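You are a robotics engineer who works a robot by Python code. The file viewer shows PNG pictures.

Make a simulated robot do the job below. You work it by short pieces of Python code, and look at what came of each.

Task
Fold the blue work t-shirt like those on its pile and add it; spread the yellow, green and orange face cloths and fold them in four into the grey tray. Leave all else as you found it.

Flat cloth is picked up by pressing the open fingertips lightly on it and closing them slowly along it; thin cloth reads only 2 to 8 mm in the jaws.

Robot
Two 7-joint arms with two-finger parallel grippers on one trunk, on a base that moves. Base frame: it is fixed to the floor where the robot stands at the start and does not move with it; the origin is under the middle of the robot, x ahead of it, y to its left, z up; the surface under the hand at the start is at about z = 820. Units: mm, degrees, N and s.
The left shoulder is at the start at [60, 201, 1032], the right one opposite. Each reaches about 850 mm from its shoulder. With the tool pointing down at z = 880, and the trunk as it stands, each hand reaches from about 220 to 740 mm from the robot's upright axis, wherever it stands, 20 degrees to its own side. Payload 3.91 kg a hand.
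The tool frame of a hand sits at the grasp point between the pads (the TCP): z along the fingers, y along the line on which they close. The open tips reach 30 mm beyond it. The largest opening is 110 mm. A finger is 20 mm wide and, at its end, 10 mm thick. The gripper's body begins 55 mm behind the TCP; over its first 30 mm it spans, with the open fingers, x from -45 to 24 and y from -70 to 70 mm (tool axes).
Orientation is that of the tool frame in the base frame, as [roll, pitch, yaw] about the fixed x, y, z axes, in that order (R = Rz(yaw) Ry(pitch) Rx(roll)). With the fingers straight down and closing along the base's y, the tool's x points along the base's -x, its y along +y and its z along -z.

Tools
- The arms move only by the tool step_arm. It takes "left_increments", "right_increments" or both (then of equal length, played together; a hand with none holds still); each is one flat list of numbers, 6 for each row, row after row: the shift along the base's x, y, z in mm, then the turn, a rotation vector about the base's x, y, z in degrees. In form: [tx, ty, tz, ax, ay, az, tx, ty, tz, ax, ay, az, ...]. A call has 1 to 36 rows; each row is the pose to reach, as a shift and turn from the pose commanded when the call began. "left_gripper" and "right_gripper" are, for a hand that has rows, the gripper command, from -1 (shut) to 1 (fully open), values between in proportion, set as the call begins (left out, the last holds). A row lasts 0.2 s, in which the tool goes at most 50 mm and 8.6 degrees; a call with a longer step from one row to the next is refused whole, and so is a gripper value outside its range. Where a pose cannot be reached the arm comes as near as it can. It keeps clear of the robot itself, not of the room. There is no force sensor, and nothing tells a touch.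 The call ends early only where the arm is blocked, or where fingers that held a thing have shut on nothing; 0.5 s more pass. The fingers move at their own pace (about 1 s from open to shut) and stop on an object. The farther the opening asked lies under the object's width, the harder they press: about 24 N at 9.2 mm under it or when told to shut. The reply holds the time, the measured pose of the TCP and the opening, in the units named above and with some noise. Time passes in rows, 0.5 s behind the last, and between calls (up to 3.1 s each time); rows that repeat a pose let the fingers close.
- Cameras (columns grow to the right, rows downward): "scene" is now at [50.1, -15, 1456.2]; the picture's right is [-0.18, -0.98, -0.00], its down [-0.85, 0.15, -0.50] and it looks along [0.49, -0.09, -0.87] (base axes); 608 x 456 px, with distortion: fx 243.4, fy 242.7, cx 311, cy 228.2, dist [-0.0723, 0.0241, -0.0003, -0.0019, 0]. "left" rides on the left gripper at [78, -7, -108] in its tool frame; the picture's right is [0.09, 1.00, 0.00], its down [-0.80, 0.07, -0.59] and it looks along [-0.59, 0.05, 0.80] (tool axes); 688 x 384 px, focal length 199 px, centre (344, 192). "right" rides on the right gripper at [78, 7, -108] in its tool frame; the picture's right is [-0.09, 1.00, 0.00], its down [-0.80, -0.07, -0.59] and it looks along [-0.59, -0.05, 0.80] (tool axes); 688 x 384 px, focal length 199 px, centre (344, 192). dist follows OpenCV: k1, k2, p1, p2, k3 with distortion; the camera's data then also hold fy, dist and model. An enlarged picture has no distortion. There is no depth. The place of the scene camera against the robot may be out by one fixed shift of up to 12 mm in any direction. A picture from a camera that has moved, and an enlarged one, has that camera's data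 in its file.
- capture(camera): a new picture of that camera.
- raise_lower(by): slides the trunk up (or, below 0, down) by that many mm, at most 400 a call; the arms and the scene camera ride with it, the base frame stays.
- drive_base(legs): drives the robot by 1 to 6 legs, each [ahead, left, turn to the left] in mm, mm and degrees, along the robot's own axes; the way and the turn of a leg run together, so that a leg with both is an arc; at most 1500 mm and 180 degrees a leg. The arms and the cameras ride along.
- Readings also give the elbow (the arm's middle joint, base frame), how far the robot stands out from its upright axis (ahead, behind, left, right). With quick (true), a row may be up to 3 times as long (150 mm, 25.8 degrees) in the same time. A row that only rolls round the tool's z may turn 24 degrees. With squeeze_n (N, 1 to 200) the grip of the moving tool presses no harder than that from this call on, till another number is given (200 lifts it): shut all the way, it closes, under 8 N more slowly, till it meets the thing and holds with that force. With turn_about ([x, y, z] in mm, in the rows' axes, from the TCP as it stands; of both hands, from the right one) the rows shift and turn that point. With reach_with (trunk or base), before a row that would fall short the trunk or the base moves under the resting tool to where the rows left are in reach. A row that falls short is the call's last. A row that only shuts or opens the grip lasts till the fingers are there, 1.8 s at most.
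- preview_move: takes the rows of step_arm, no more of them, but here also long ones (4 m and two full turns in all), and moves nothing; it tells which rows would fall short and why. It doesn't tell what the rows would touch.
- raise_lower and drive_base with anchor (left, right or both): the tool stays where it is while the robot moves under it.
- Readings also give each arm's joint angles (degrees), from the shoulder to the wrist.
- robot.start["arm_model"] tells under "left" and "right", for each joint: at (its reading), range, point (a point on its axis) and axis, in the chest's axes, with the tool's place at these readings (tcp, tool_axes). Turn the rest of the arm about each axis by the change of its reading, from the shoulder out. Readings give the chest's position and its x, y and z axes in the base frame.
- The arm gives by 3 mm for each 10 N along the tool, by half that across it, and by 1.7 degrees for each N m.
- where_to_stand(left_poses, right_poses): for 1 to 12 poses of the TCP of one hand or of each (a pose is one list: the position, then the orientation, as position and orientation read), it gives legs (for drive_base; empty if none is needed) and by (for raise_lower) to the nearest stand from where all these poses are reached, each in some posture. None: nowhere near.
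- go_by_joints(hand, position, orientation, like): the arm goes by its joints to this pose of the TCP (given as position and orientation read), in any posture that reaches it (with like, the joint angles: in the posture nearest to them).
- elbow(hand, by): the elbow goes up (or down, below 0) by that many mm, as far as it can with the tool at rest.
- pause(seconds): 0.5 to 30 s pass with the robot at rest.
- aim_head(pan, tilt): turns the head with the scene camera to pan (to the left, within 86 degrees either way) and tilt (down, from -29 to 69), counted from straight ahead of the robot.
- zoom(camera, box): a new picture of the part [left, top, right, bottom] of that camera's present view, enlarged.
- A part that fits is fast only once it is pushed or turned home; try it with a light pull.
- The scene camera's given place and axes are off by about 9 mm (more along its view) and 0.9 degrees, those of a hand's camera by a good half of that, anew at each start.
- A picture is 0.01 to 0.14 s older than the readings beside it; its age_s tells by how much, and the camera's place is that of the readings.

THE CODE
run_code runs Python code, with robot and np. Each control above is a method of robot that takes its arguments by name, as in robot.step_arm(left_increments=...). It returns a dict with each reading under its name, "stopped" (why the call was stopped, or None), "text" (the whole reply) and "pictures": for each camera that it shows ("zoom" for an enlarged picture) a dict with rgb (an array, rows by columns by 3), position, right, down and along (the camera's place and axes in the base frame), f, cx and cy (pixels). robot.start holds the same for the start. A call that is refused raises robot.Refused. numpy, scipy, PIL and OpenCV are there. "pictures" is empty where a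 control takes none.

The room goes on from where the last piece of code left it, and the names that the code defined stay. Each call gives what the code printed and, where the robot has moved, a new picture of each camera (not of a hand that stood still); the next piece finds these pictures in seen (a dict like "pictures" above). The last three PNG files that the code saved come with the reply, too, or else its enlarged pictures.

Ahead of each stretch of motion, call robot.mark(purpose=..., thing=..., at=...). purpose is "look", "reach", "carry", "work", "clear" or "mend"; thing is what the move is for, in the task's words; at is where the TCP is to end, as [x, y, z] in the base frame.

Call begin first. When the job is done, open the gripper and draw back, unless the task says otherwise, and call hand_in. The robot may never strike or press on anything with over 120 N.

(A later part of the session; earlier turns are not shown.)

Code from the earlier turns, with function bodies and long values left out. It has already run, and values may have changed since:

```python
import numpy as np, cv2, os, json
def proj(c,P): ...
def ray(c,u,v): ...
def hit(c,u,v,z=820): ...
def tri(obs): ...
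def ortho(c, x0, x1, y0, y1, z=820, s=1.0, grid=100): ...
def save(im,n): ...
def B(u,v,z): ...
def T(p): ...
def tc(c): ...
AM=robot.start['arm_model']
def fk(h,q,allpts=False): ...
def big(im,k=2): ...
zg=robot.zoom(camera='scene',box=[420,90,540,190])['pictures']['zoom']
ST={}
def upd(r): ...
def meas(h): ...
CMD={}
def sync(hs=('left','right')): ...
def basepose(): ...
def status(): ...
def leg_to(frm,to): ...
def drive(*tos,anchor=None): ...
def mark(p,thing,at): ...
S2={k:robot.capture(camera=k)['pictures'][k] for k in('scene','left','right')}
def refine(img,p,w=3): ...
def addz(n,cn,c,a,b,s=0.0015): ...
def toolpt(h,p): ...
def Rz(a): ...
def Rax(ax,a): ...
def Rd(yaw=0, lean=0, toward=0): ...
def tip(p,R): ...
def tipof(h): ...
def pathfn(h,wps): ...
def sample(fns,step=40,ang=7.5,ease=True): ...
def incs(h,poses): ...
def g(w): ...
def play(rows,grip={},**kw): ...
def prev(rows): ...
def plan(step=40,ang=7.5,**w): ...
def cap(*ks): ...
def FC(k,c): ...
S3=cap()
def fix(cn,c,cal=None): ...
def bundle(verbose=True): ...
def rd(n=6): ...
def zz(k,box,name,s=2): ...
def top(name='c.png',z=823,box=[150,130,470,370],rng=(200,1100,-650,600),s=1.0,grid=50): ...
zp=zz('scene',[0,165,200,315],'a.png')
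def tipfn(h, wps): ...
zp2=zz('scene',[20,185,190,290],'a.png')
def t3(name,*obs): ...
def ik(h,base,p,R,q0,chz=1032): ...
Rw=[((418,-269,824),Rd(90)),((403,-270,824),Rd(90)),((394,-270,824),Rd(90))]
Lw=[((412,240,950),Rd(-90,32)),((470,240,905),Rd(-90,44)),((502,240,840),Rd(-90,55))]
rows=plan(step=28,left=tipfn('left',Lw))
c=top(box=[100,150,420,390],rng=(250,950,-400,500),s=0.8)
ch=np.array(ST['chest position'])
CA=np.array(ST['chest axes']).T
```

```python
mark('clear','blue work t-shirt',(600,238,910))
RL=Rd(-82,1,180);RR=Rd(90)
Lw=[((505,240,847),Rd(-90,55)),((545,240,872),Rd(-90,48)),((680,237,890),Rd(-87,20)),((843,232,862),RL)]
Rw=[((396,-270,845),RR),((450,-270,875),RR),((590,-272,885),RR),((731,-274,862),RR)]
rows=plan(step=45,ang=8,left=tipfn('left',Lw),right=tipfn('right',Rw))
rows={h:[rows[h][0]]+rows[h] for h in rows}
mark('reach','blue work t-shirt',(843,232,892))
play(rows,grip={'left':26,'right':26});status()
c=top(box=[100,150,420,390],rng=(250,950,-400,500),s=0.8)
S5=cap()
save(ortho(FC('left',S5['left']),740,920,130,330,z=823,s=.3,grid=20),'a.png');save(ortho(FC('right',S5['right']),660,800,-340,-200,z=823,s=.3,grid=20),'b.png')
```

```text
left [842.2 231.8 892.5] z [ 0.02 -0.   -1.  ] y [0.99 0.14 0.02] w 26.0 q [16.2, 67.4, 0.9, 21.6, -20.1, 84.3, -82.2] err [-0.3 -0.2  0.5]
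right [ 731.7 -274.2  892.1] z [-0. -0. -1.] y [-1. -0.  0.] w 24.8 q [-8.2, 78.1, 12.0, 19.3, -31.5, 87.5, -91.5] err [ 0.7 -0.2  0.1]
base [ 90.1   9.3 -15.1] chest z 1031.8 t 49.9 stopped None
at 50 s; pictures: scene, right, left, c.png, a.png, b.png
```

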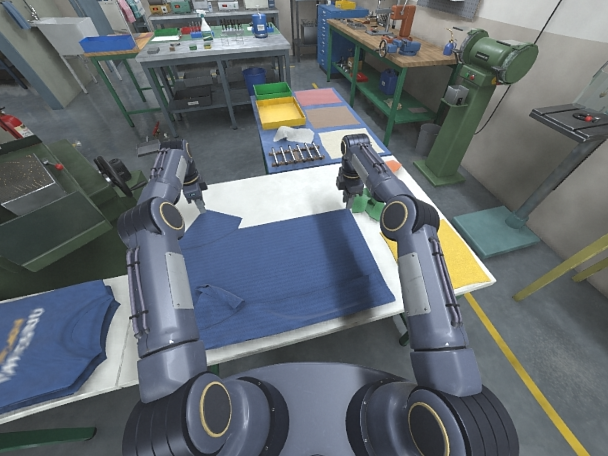

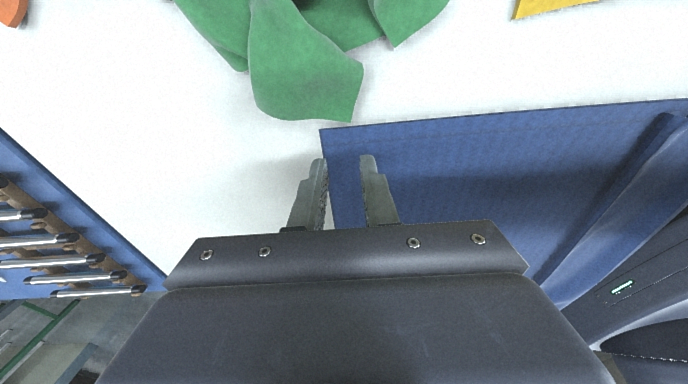

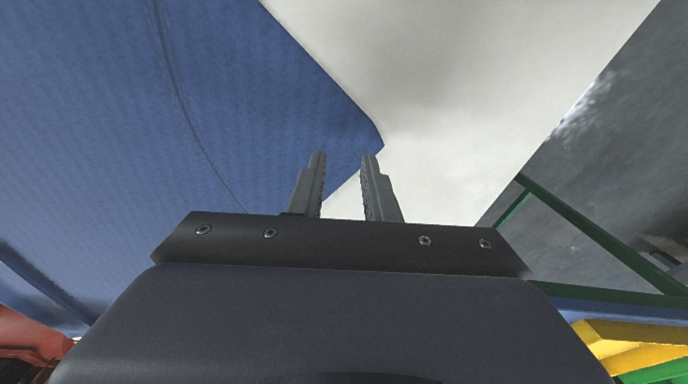

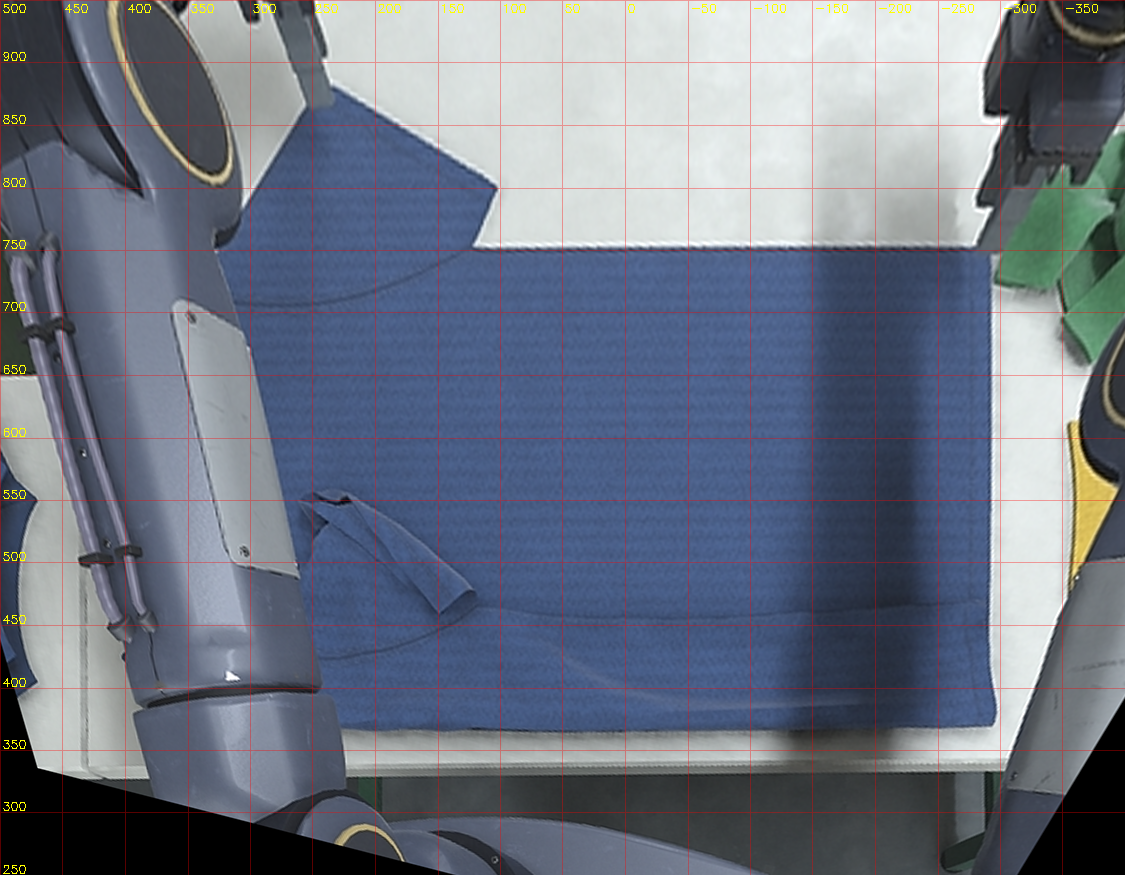

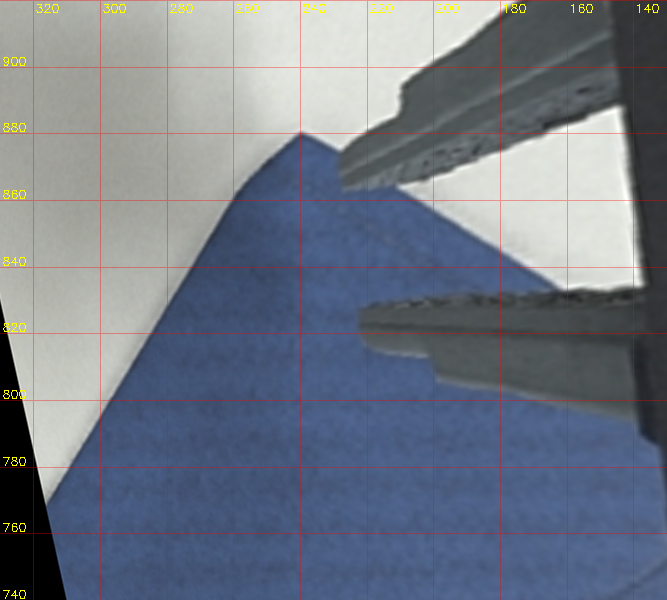

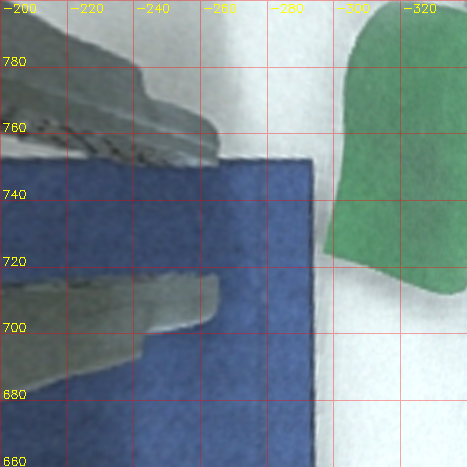

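```python
mark('reach','blue work t-shirt',(846,237,851))
rows=plan(step=20,left=[tip((846,237,840),RL),tip((846,237,820.7),RL)],right=[tip((731,-279,840),RR),tip((731,-279,820.7),RR)])
play(rows);status()
mark('work','blue work t-shirt',(846,237,851))
def hold(n,hs=('left','right')): return {h:[CMD[h]]*n for h in hs}
play(hold(5),grip={'left':0,'right':0},squeeze_n=7);status()
play(hold(1),grip={'left':0,'right':0},squeeze_n=20);status()
zz('left',[234,80,474,220],'a.png',1);zz('right',[234,80,474,220],'b.png',1);c=top(box=[100,150,420,390],rng=(250,950,-400,500),s=0.8)
```

```text
left [844.7 237.  853. ] z [ 0.02 -0.   -1.  ] y [0.99 0.14 0.02] w 25.9 q [17.8, 70.8, 0.8, 21.3, -20.0, 80.8, -82.7] err [-0.8  0.   2.3]
right [ 731.7 -279.   852.6] z [-0. -0. -1.] y [-1. -0.  0.] w 24.6 q [-6.4, 80.4, 11.6, 21.5, -31.5, 82.8, -91.3] err [0.7 0.  1.9]
base [ 90.1   9.3 -15.1] chest z 1032.0 t 51.0 stopped None
left [845.1 236.9 853. ] z [ 0.02 -0.   -1.  ] y [0.99 0.14 0.02] w 0.0 q [17.8, 71.1, 0.9, 20.7, -19.9, 81.2, -82.7] err [-0.4 -0.1  2.3]
right [ 731.6 -279.1  852.6] z [-0. -0. -1.] y [-1.  0.  0.] w 0.0 q [-6.5, 80.4, 11.5, 21.3, -31.5, 83.0, -91.2] err [ 0.6 -0.1  1.9]
base [ 90.1   9.3 -15.1] chest z 1031.8 t 56.9 stopped None
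left [845.1 236.9 853. ] z [ 0.02 -0.   -1.  ] y [0.99 0.14 0.02] w 0.0 q [17.8, 71.1, 0.9, 20.7, -19.9, 81.2, -82.7] err [-0.4 -0.1  2.3]
right [ 731.6 -279.1  852.6] z [-0. -0. -1.] y [-1.  0.  0.] w 0.0 q [-6.5, 80.4, 11.5, 21.3, -31.5, 83.0, -91.2] err [ 0.6 -0.1  1.9]
base [ 90.1   9.3 -15.1] chest z 1031.8 t 57.2 stopped None
at 57 s; pictures: scene, right, left, a.png, b.png, c.png
```

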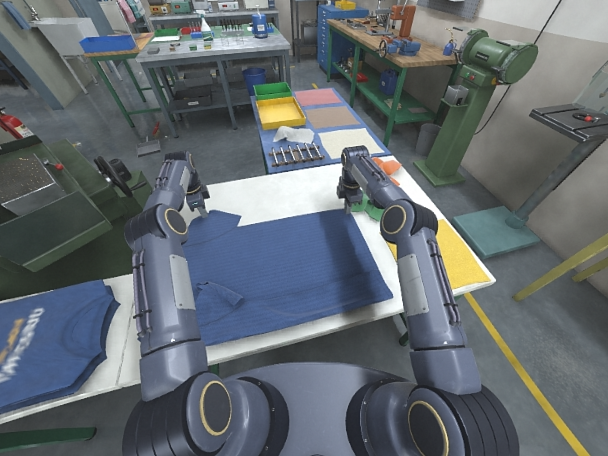

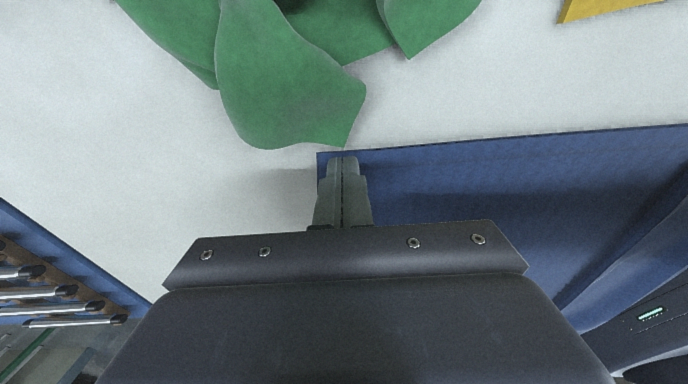

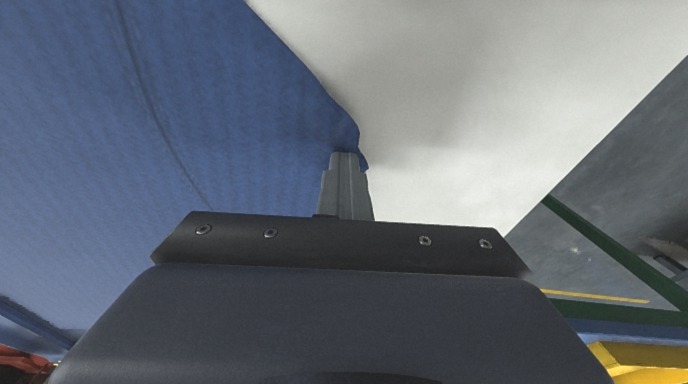

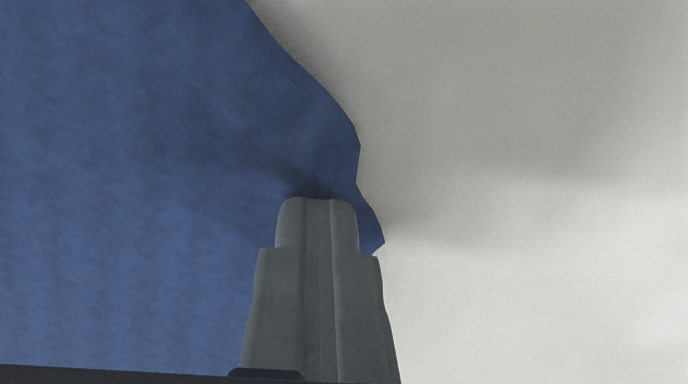

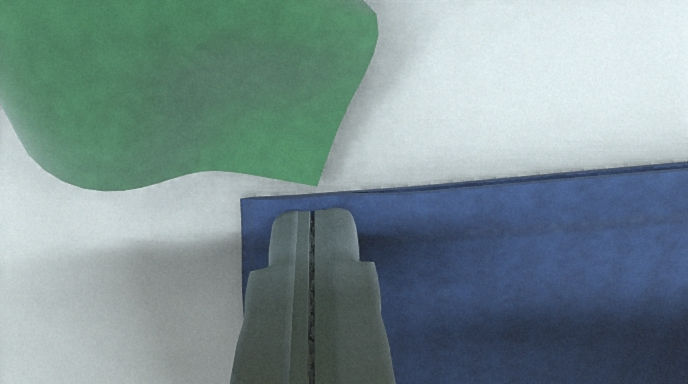

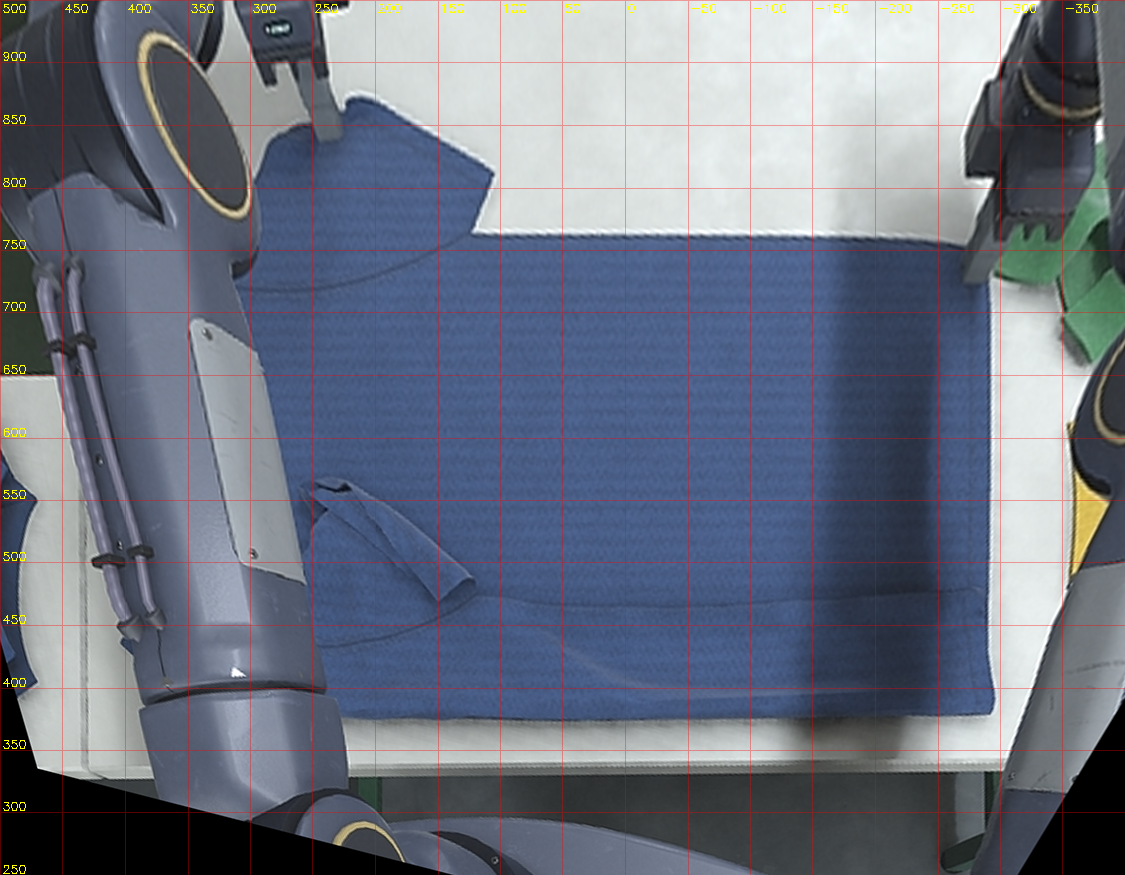

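```python
mark('mend','blue work t-shirt',(845,237,850))
play({'left':[tip((846,237,831),RL)]*1,'right':[tip((730,-278,831),RR)]*1})
rows={'left':[tip((845,237,832),RL)]*3+[tip((845,237,826),RL),tip((845,237,820),RL)],'right':[tip((728,-277,832),RR)]*3+[tip((728,-277,826),RR),tip((728,-277,820),RR)]}
play(rows,grip={'left':46,'right':46});status()
zz('left',[234,80,474,220],'a.png',1);zz('right',[234,80,474,220],'b.png',1)
```

```text
left [843.9 237.2 853. ] z [ 0.01 -0.   -1.  ] y [0.99 0.14 0.01] w 46.3 q [17.9, 70.9, 0.9, 21.1, -19.8, 81.2, -82.7] err [-0.6  0.2  3. ]
right [ 727.6 -277.4  852.5] z [-0. -0. -1.] y [-1.  0.  0.] w 46.1 q [-6.2, 78.6, 11.3, 25.2, -31.5, 81.1, -90.1] err [-0.4 -0.4  2.5]
base [ 90.1   9.3 -15.1] chest z 1032.0 t 59.6 stopped None
at 60 s; pictures: scene, right, left, a.png, b.png
```

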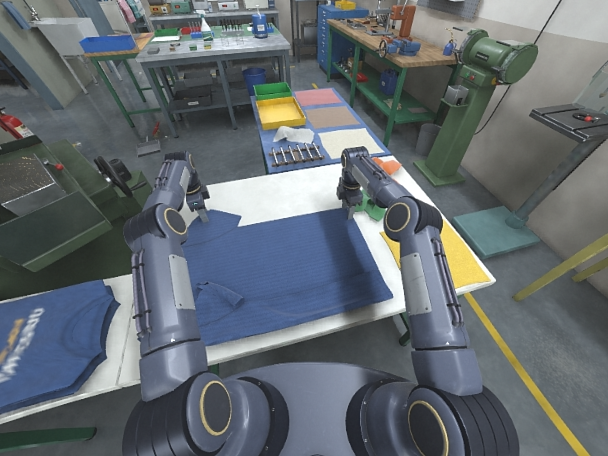

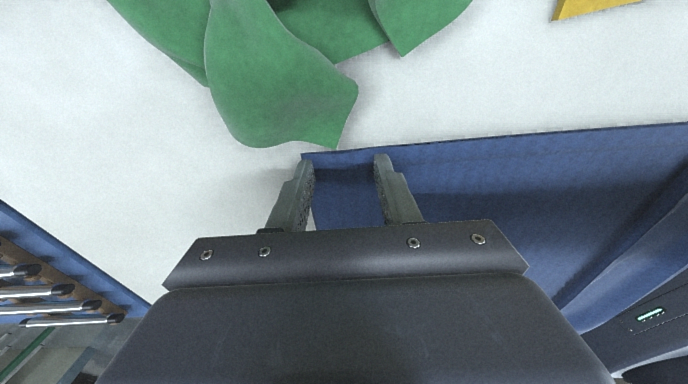

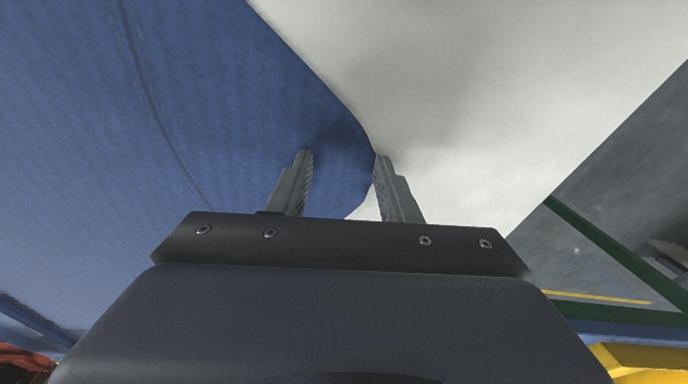

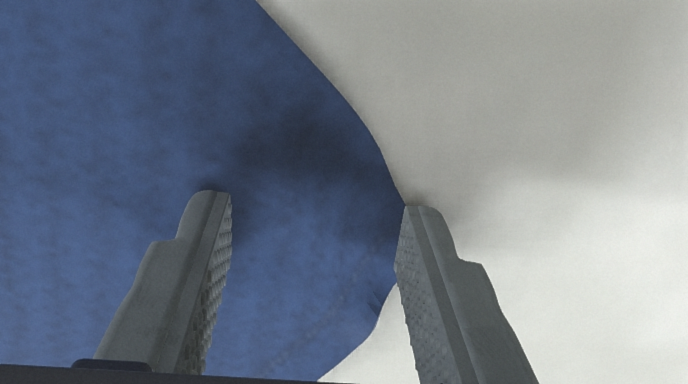

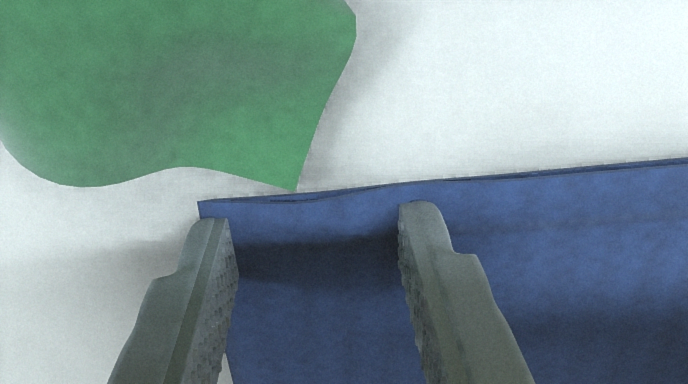

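```python
mark('work','blue work t-shirt',(845,237,850))
play(hold(1),grip={'left':0,'right':0},squeeze_n=7);status()
zz('left',[234,80,474,220],'a.png',1);zz('right',[234,80,474,220],'b.png',1)
```

```text
left [843.8 237.  852.8] z [ 0.01 -0.   -1.  ] y [0.99 0.14 0.01] w 4.5 q [17.9, 70.9, 0.8, 21.1, -19.9, 81.2, -82.9] err [-0.7  0.   2.8]
right [ 727.5 -277.2  852.6] z [ 0. -0. -1.] y [-1.    0.01 -0.  ] w 4.7 q [-6.3, 78.4, 11.2, 25.7, -31.4, 80.7, -89.7] err [-0.5 -0.2  2.6]
base [ 90.1   9.3 -15.1] chest z 1031.8 t 63.7 stopped None
at 64 s; pictures: scene, right, left, a.png, b.png
```

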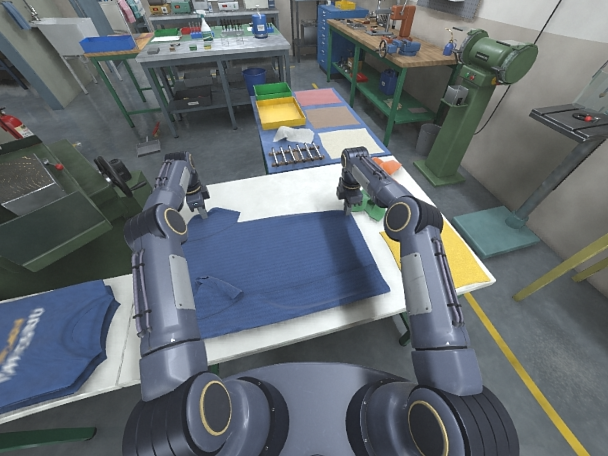

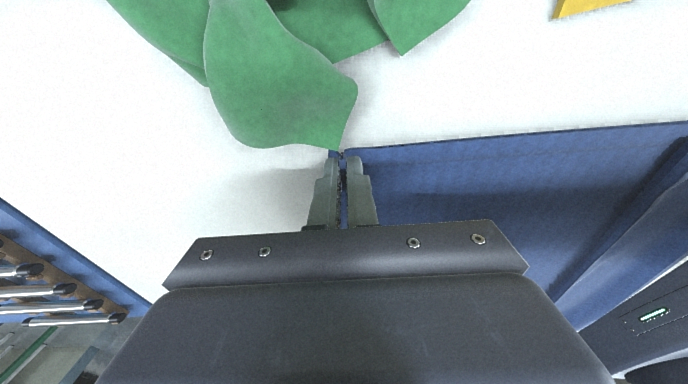

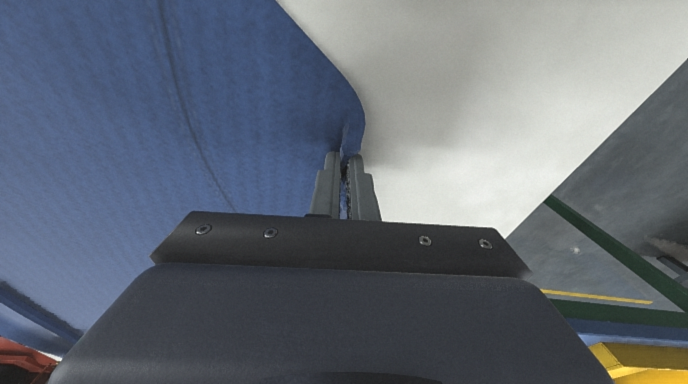

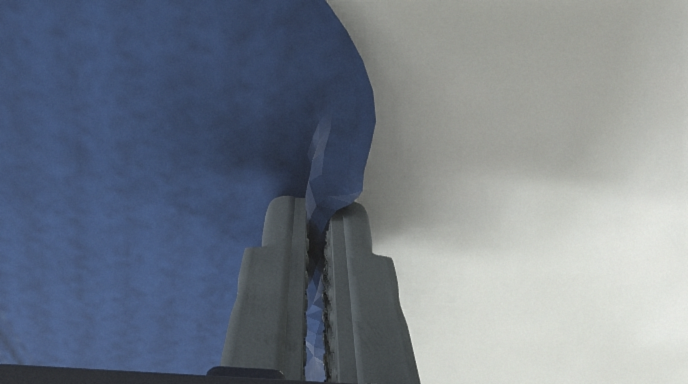

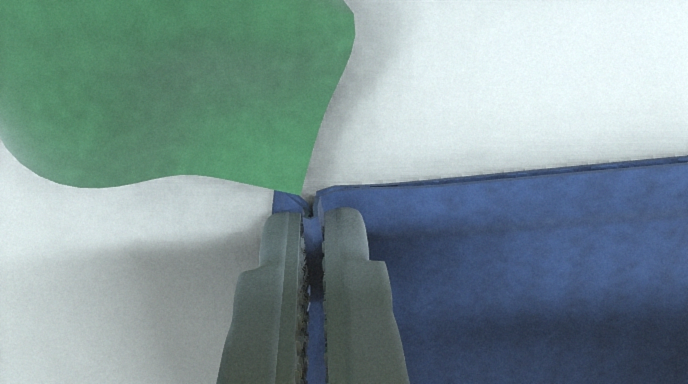

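```python
c=top(box=[100,150,420,390],rng=(250,950,-400,500),s=0.8)
c2=robot.zoom(camera='scene',box=[0,265,200,425])['pictures']['zoom']
save(ortho(FC('scene',c2),300,700,420,900,z=848,s=.5,grid=50),'a.png')
save(ortho(FC('scene',zp2),300,700,420,900,z=848,s=.5,grid=50),'b.png') if zp2.setdefault('hd',-24.1) else 0
```

```text
at 64 s; pictures: c.png, a.png, b.png
```

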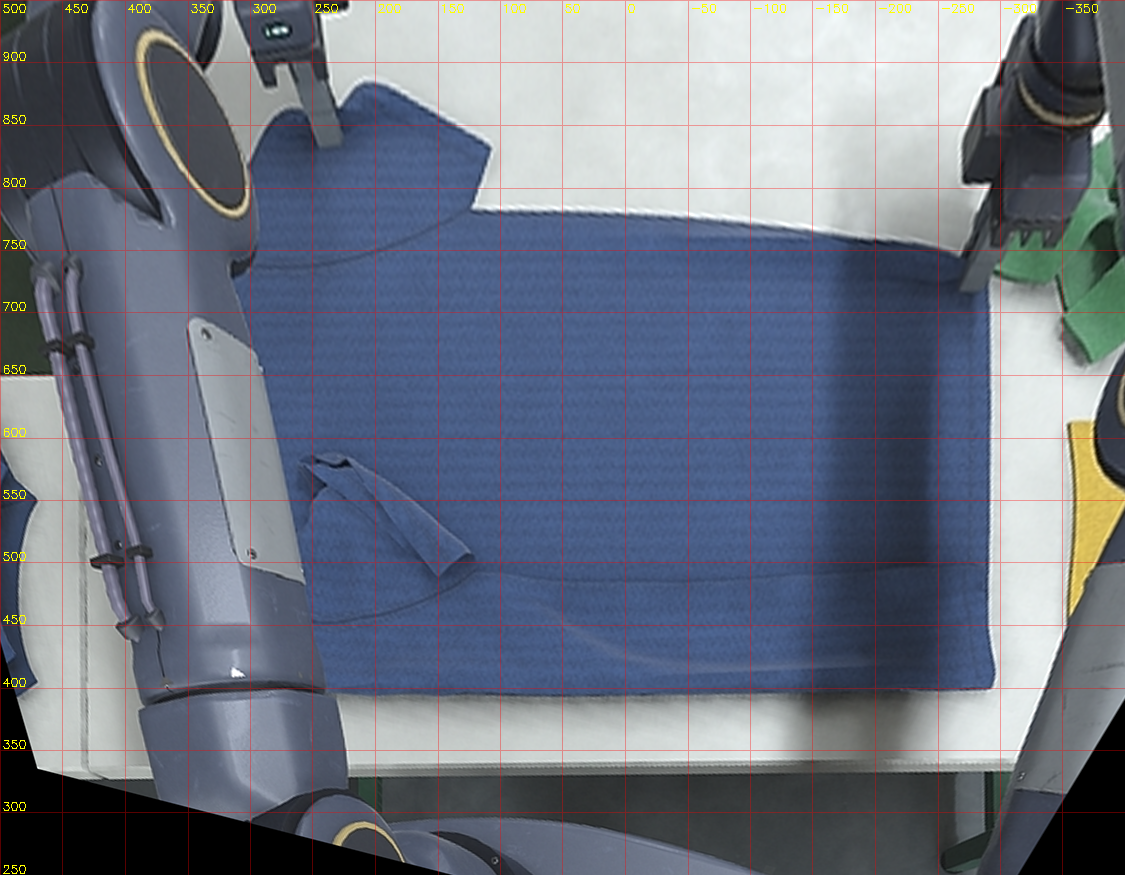

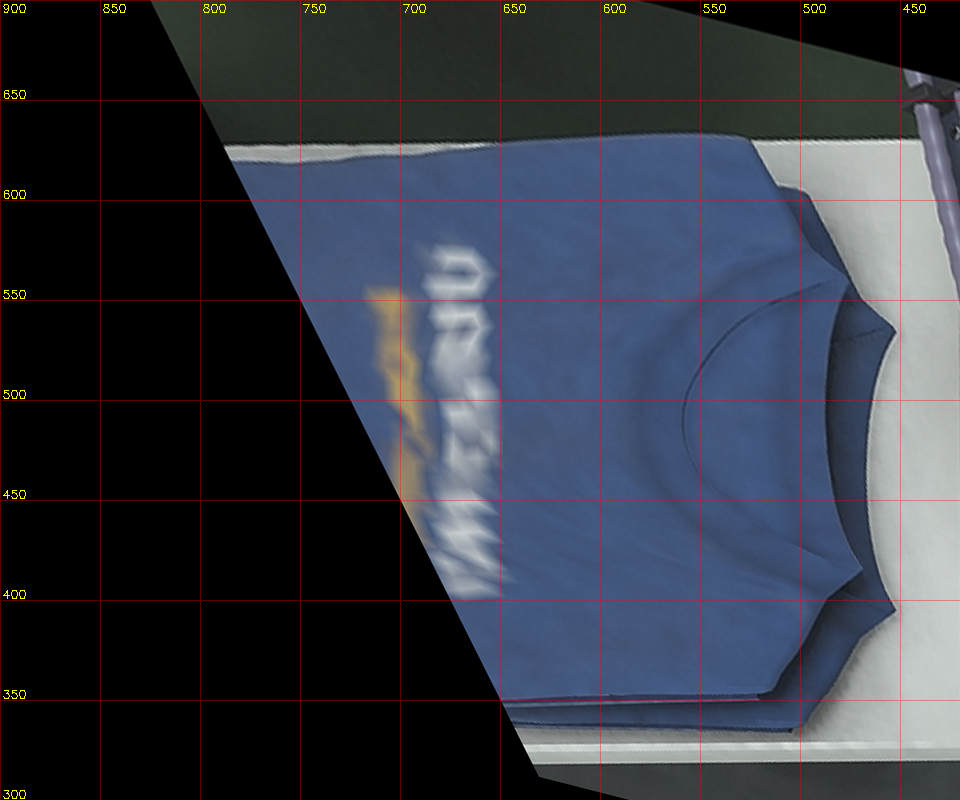

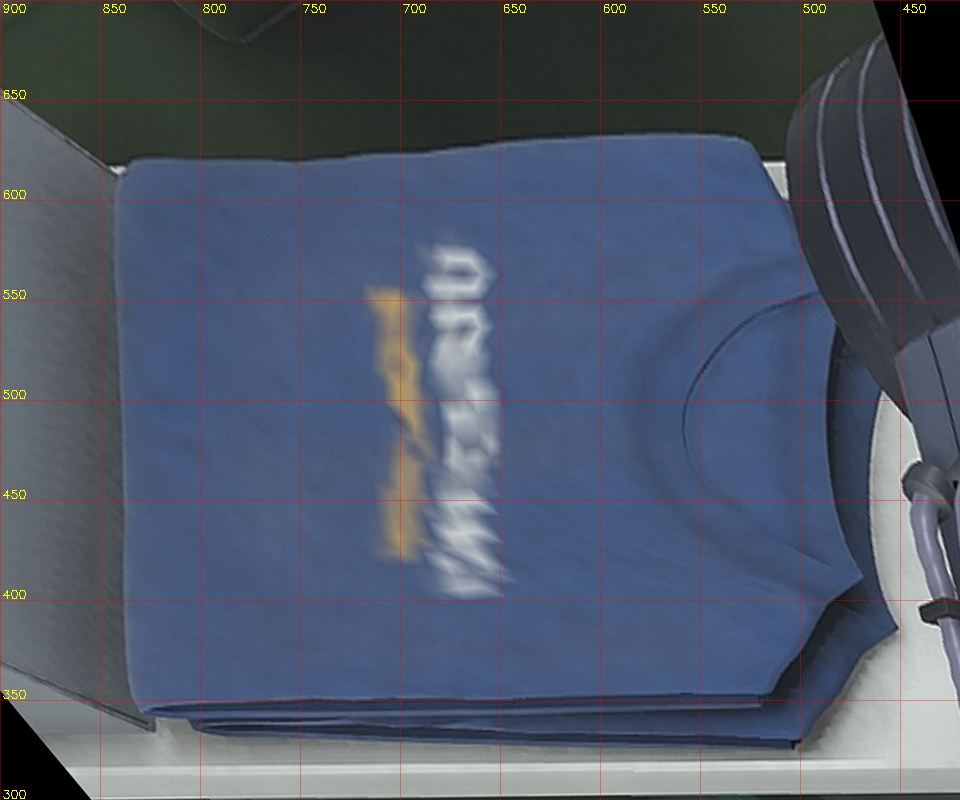

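```python
Lw=[((830,237,868),Rd(-84,6,180)),((775,237,940),Rd(-87,14,180)),((670,237,978),Rd(-90,22,180)),((565,237,938),Rd(-90,29,180)),((510,237,853),Rd(-90,33,180))]
Rw=[((722,-277,840),Rd(90,8,180)),((702,-277,862),Rd(90,20,180)),((672,-278,872),Rd(90,33,180)),((644,-278,862),Rd(90,46,180)),((628,-278,843),Rd(90,55,180))]
rows=plan(step=28,ang=6,left=tipfn('left',Lw),right=tipfn('right',Rw));prev(rows)
```

```text
19 rows; every row is in reach
at 64 s; pictures: scene
```

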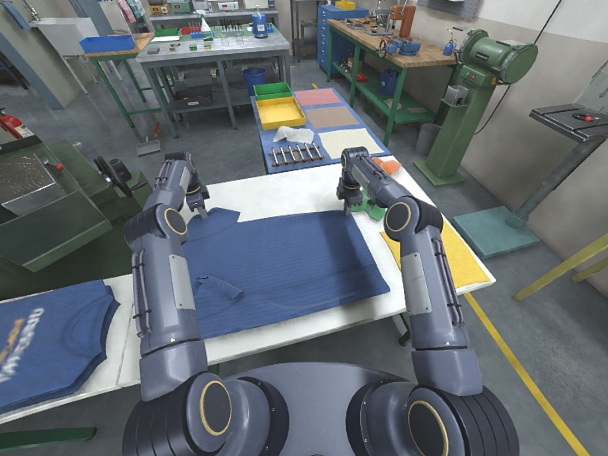

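```python
mark('work','blue work t-shirt',(494,237,878))
play(rows,grip={'left':0,'right':0},squeeze_n=15);status()
c=top(box=[100,150,420,390],rng=(250,950,-400,500),s=0.8);save(big(c['rgb']),'b.png')
```

```text
left [494.5 237.  878.3] z [ 0.54 -0.   -0.84] y [0.84 0.   0.54] w 4.1 q [27.3, 8.6, 0.4, 146.8, -154.8, 18.9, 45.4] err [ 0.8 -0.   0.1]
right [ 603.3 -277.5  859.4] z [ 0.82 -0.   -0.57] y [-0.57 -0.   -0.82] w 4.3 q [-34.5, 57.3, -45.1, 114.9, -26.7, -41.6, -61.1] err [-0.1  0.5 -0.8]
base [ 90.1   9.3 -15.1] chest z 1031.7 t 68.9 stopped None
at 69 s; pictures: scene, right, left, c.png, b.png
```

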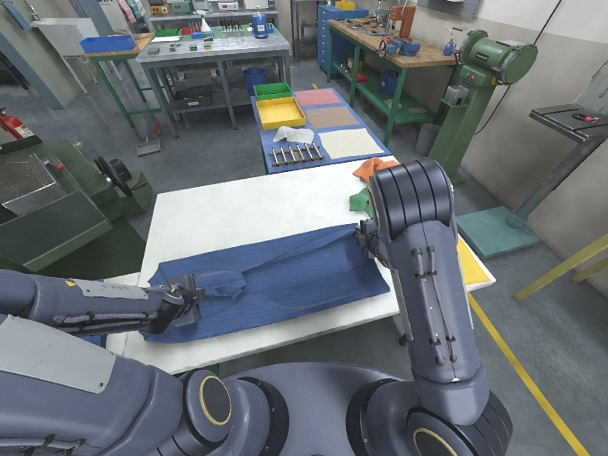

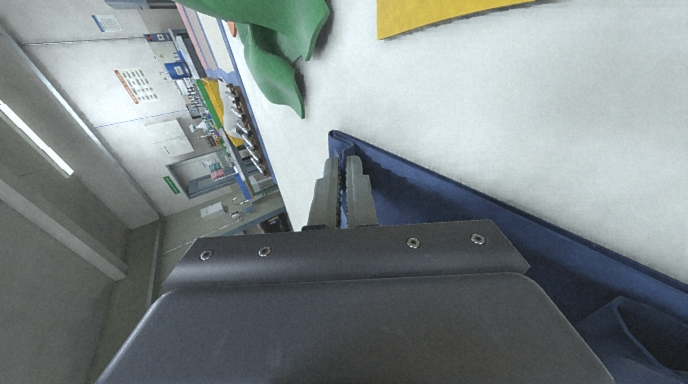

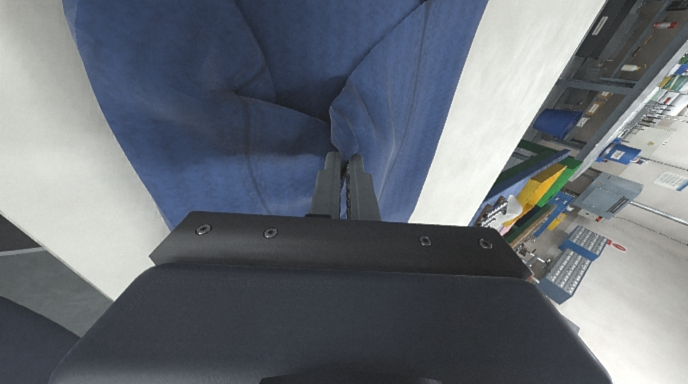

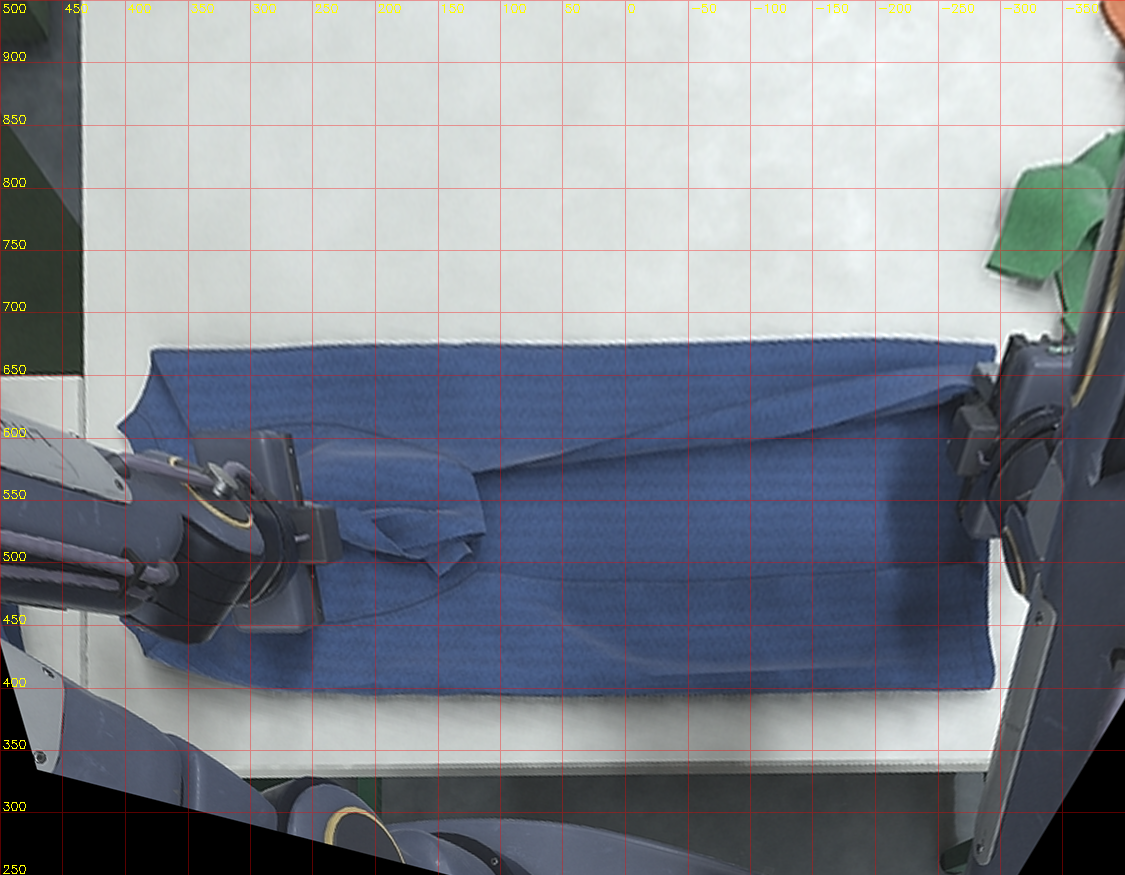

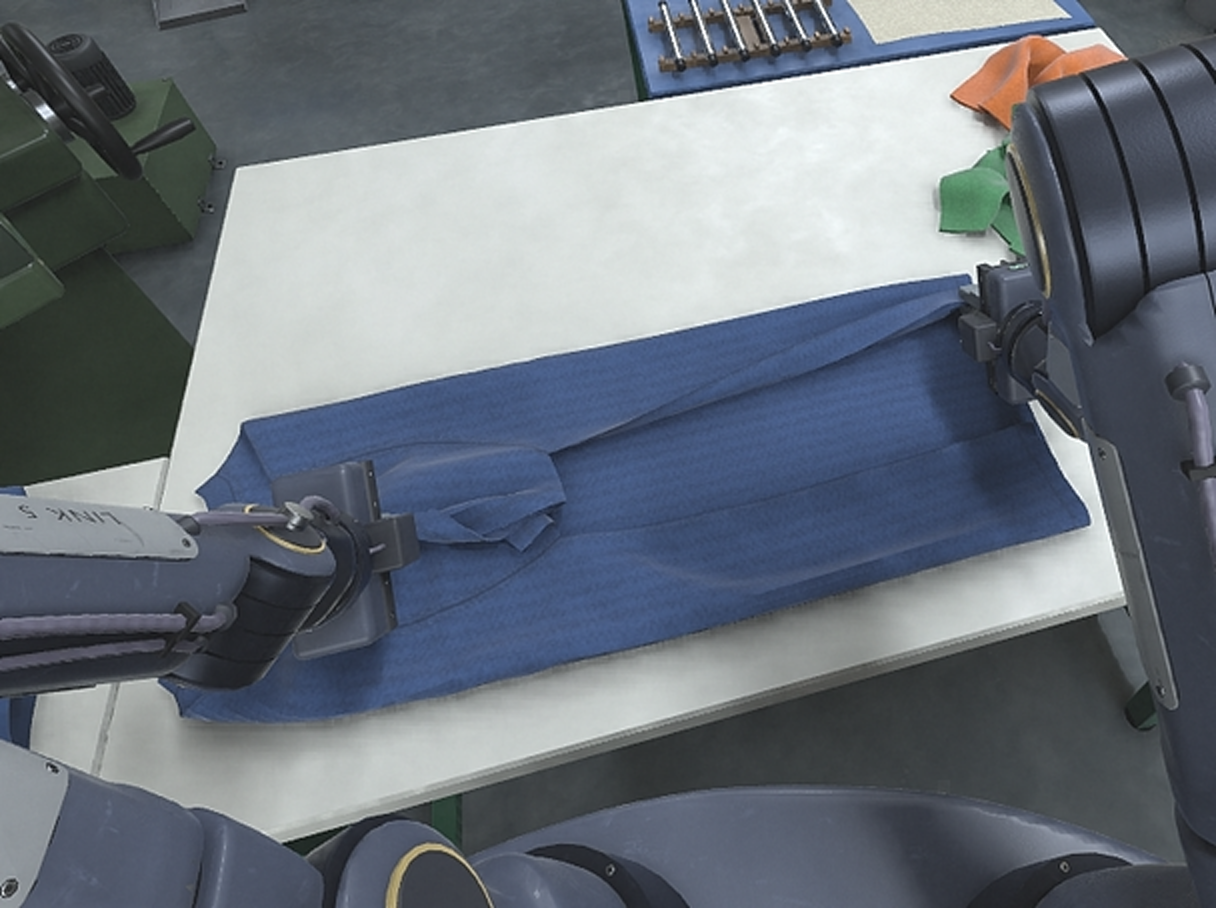

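```python
mark('clear','blue work t-shirt',(470,200,930))
Lw=[((500,237,851),Rd(-90,25,180)),((470,236,845),Rd(-90,10,180)),((445,234,846),Rd(-88,0,180)),((450,215,900),Rd(-75,0))]
Rw=[((620,-278,839),Rd(90,35,180)),((595,-277,833),Rd(90,12,180)),((560,-276,831),Rd(90,0)),((510,-272,885),Rd(80,0))]
rows=plan(step=25,ang=7.5,left=tipfn('left',Lw),right=tipfn('right',Rw))
rows={h:[CMD[h]]*2+rows[h] for h in rows};prev(rows)
play(rows,grip={'left':22,'right':20},squeeze_n=200);status()
c=top(box=[100,150,420,390],rng=(250,950,-400,500),s=0.8);save(big(c['rgb']),'b.png')
```

```text
14 rows; every row is in reach
left [449.7 215.6 929.7] z [-0.  0. -1.] y [0.97 0.26 0.  ] w 22.1 q [12.0, 0.8, -0.1, 131.3, -27.5, 46.8, -53.2] err [-0.3  0.6 -0.3]
right [ 509.9 -272.2  914.6] z [ 0.  0. -1.] y [-0.98  0.17  0.  ] w 20.4 q [2.4, 35.2, 15.7, 97.8, -34.7, 57.3, -62.8] err [-0.1 -0.2 -0.4]
base [ 90.1   9.3 -15.1] chest z 1031.5 t 77.9 stopped None
at 78 s; pictures: scene, right, left, c.png, b.png
```

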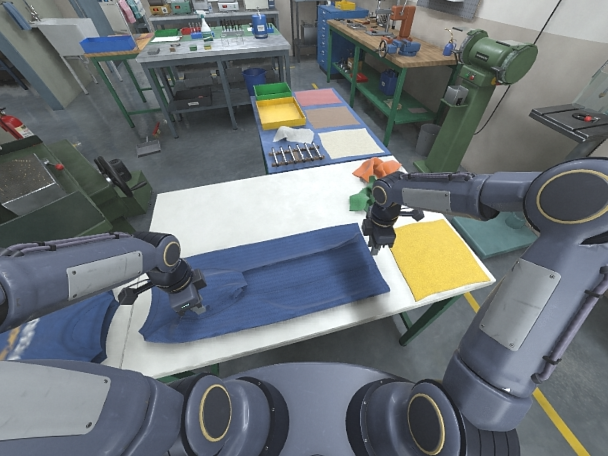

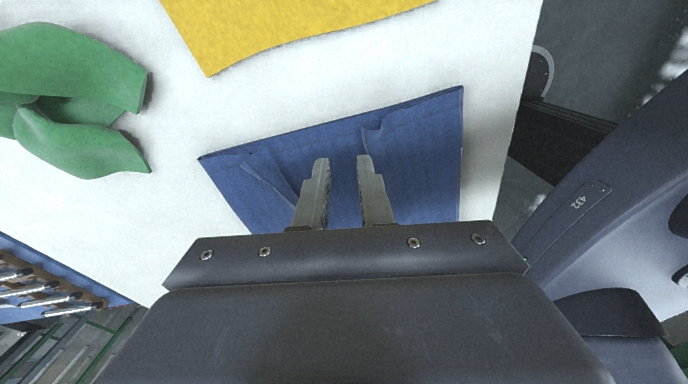

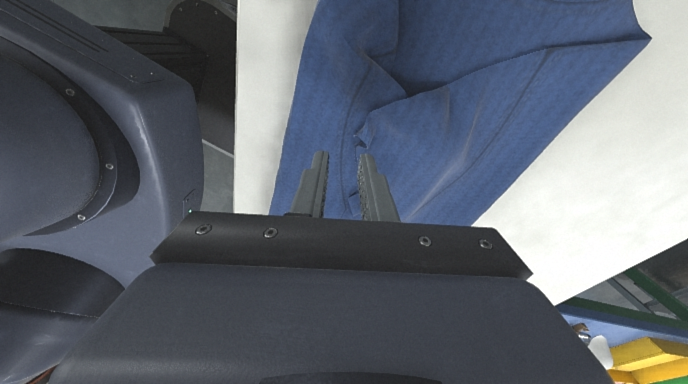

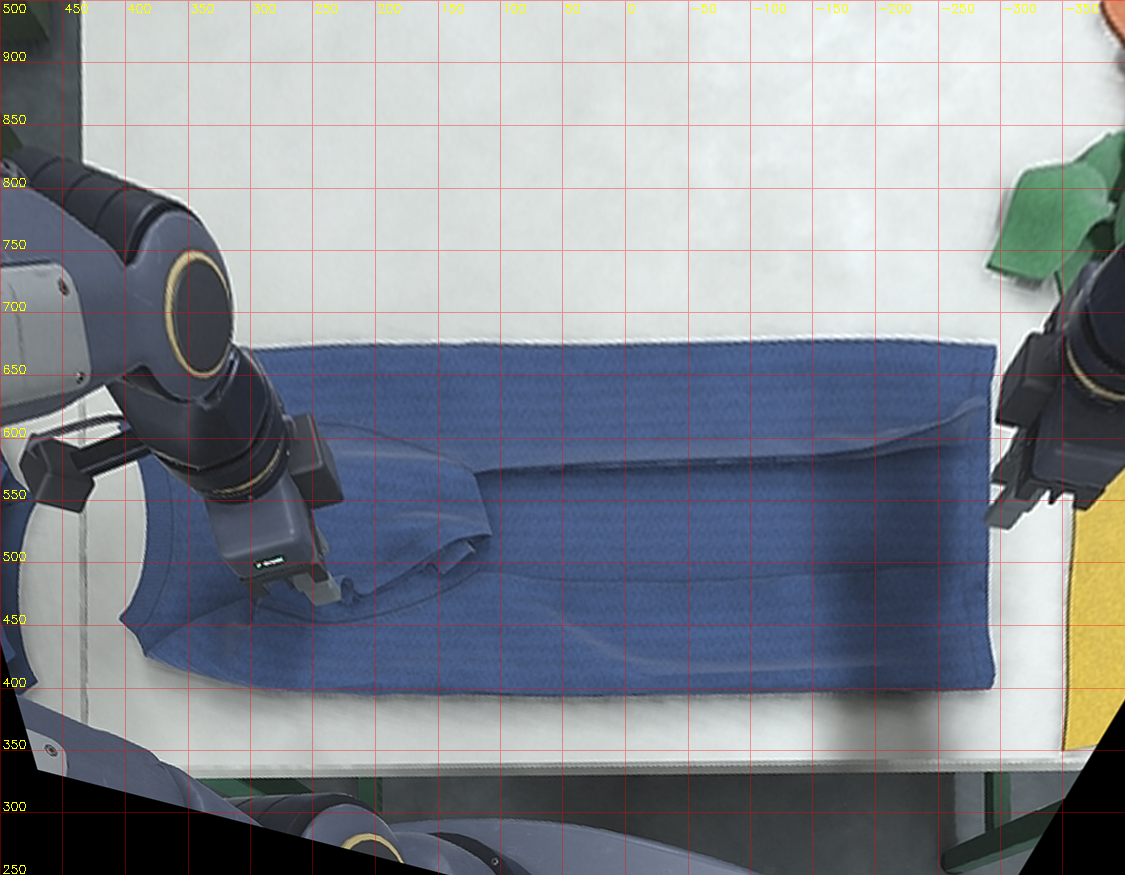

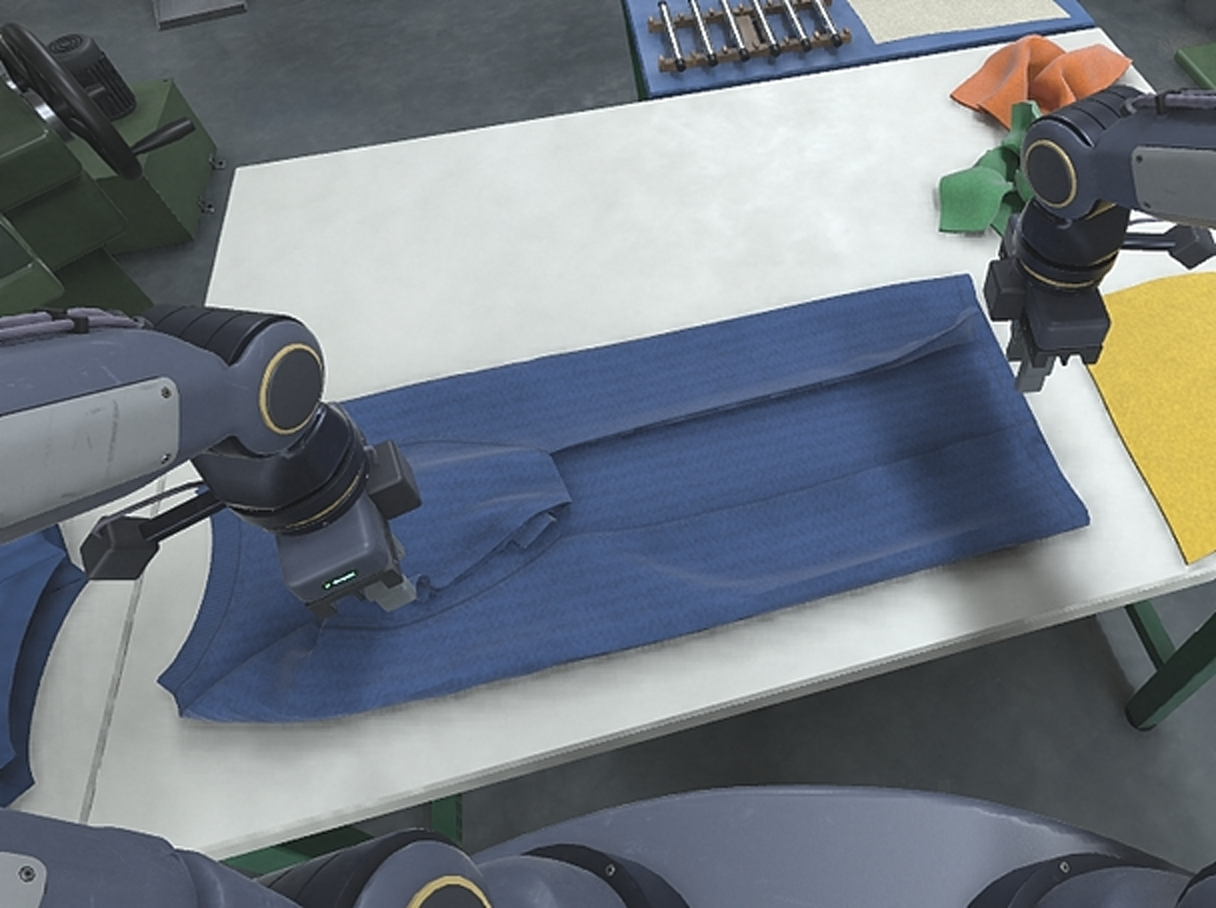

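```python
cl=FC('left',S3['left'])
pts=[(185,100),(230,160),(330,225),(420,268),(455,268),(485,240),(525,150),(540,90),(530,30),(500,0)]
for z in (100,200,300): print(z,[tuple((hit(cl,a/2,b/2,z)[:2]-[-88,-41]).round(0).astype(int).tolist()) for a,b in pts])
cs=FC('scene',S2['scene'])
print('feet',[hit(cs,a,b,0).round(0) for a,b in [(239,338),(410,337),(135,334),(150,298)]])
c1=FC('scene',zg);print('rod foot',hit(c1,270/2,680/2,0).round(0),'shelf foot',hit(c1,600/2,148/2,0).round(0))
zp.setdefault('hd',-24.1)
t3('trayFR',('scene',zp,445,152),('scene',zp2,380,118))
for n,(a,b) in dict(FR=(445,152),FL=(120,151)).items(): print(n,hit(FC('scene',zp),a/2,b/2,909).round(0))
print('NR bottom',hit(FC('scene',zp2),135/2,668/2,821).round(0),'FL floor',hit(FC('scene',zp),245/2,257/2,824).round(0))
```

```text
100 [(-334, -248), (-260, -316), (-77, -335), (108, -318), (174, -269), (207, -166), (208, 52), (192, 159), (142, 226), (86, 232)]
200 [(-252, -188), (-186, -249), (-23, -266), (143, -250), (201, -207), (230, -115), (231, 79), (217, 175), (173, 235), (123, 240)]
300 [(-169, -128), (-112, -181), (32, -196), (177, -182), (228, -145), (254, -64), (255, 107), (242, 190), (203, 243), (159, 247)]
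feet [array([377., 402.,   0.]), array([ 391., -598.,    0.]), array([ 378., 1035.,    0.]), array([ 608., 1041.,    0.])]
rod foot [ 652. 1902.    0.] shelf foot [1077. 3000.   -0.]
trayFR [554. 757. 978.] [0.4 0.4]
FR [633. 865. 909.]
FL [ 632. 1070.  909.]
NR bottom [350. 859. 821.] FL floor [ 624. 1062.  824.]
at 78 s; pictures: none, as the robot has not moved
```

```python
mark('reach','blue work t-shirt',(648,-258,900))
r=drive((10,-90,-20));status()
RL=Rd(0);RR=Rd(0)
rows=plan(step=48,ang=8,left=[tip((520,20,930),Rd(-50)),tip((646,-258,872),RL)],right=[tip((427,-258,872),RR)]);prev(rows)
```

```text
left [388.5  86.4 929. ] z [-0.  0. -1.] y [ 0.99  0.17 -0.  ] w 22.1 q [12.0, 0.9, -0.1, 131.2, -27.5, 46.8, -53.2] err [0. 0. 0.]
right [ 405.6 -404.6  914.3] z [-0.  0. -1.] y [-0.97  0.26  0.  ] w 20.4 q [2.3, 35.3, 15.8, 97.7, -34.7, 57.3, -62.8] err [0. 0. 0.]
base [ 13.1 -87.3 -20.4] chest z 1031.5 t 79.2 stopped None
12 rows; every row is in reach
at 79 s; pictures: scene, right, left
```

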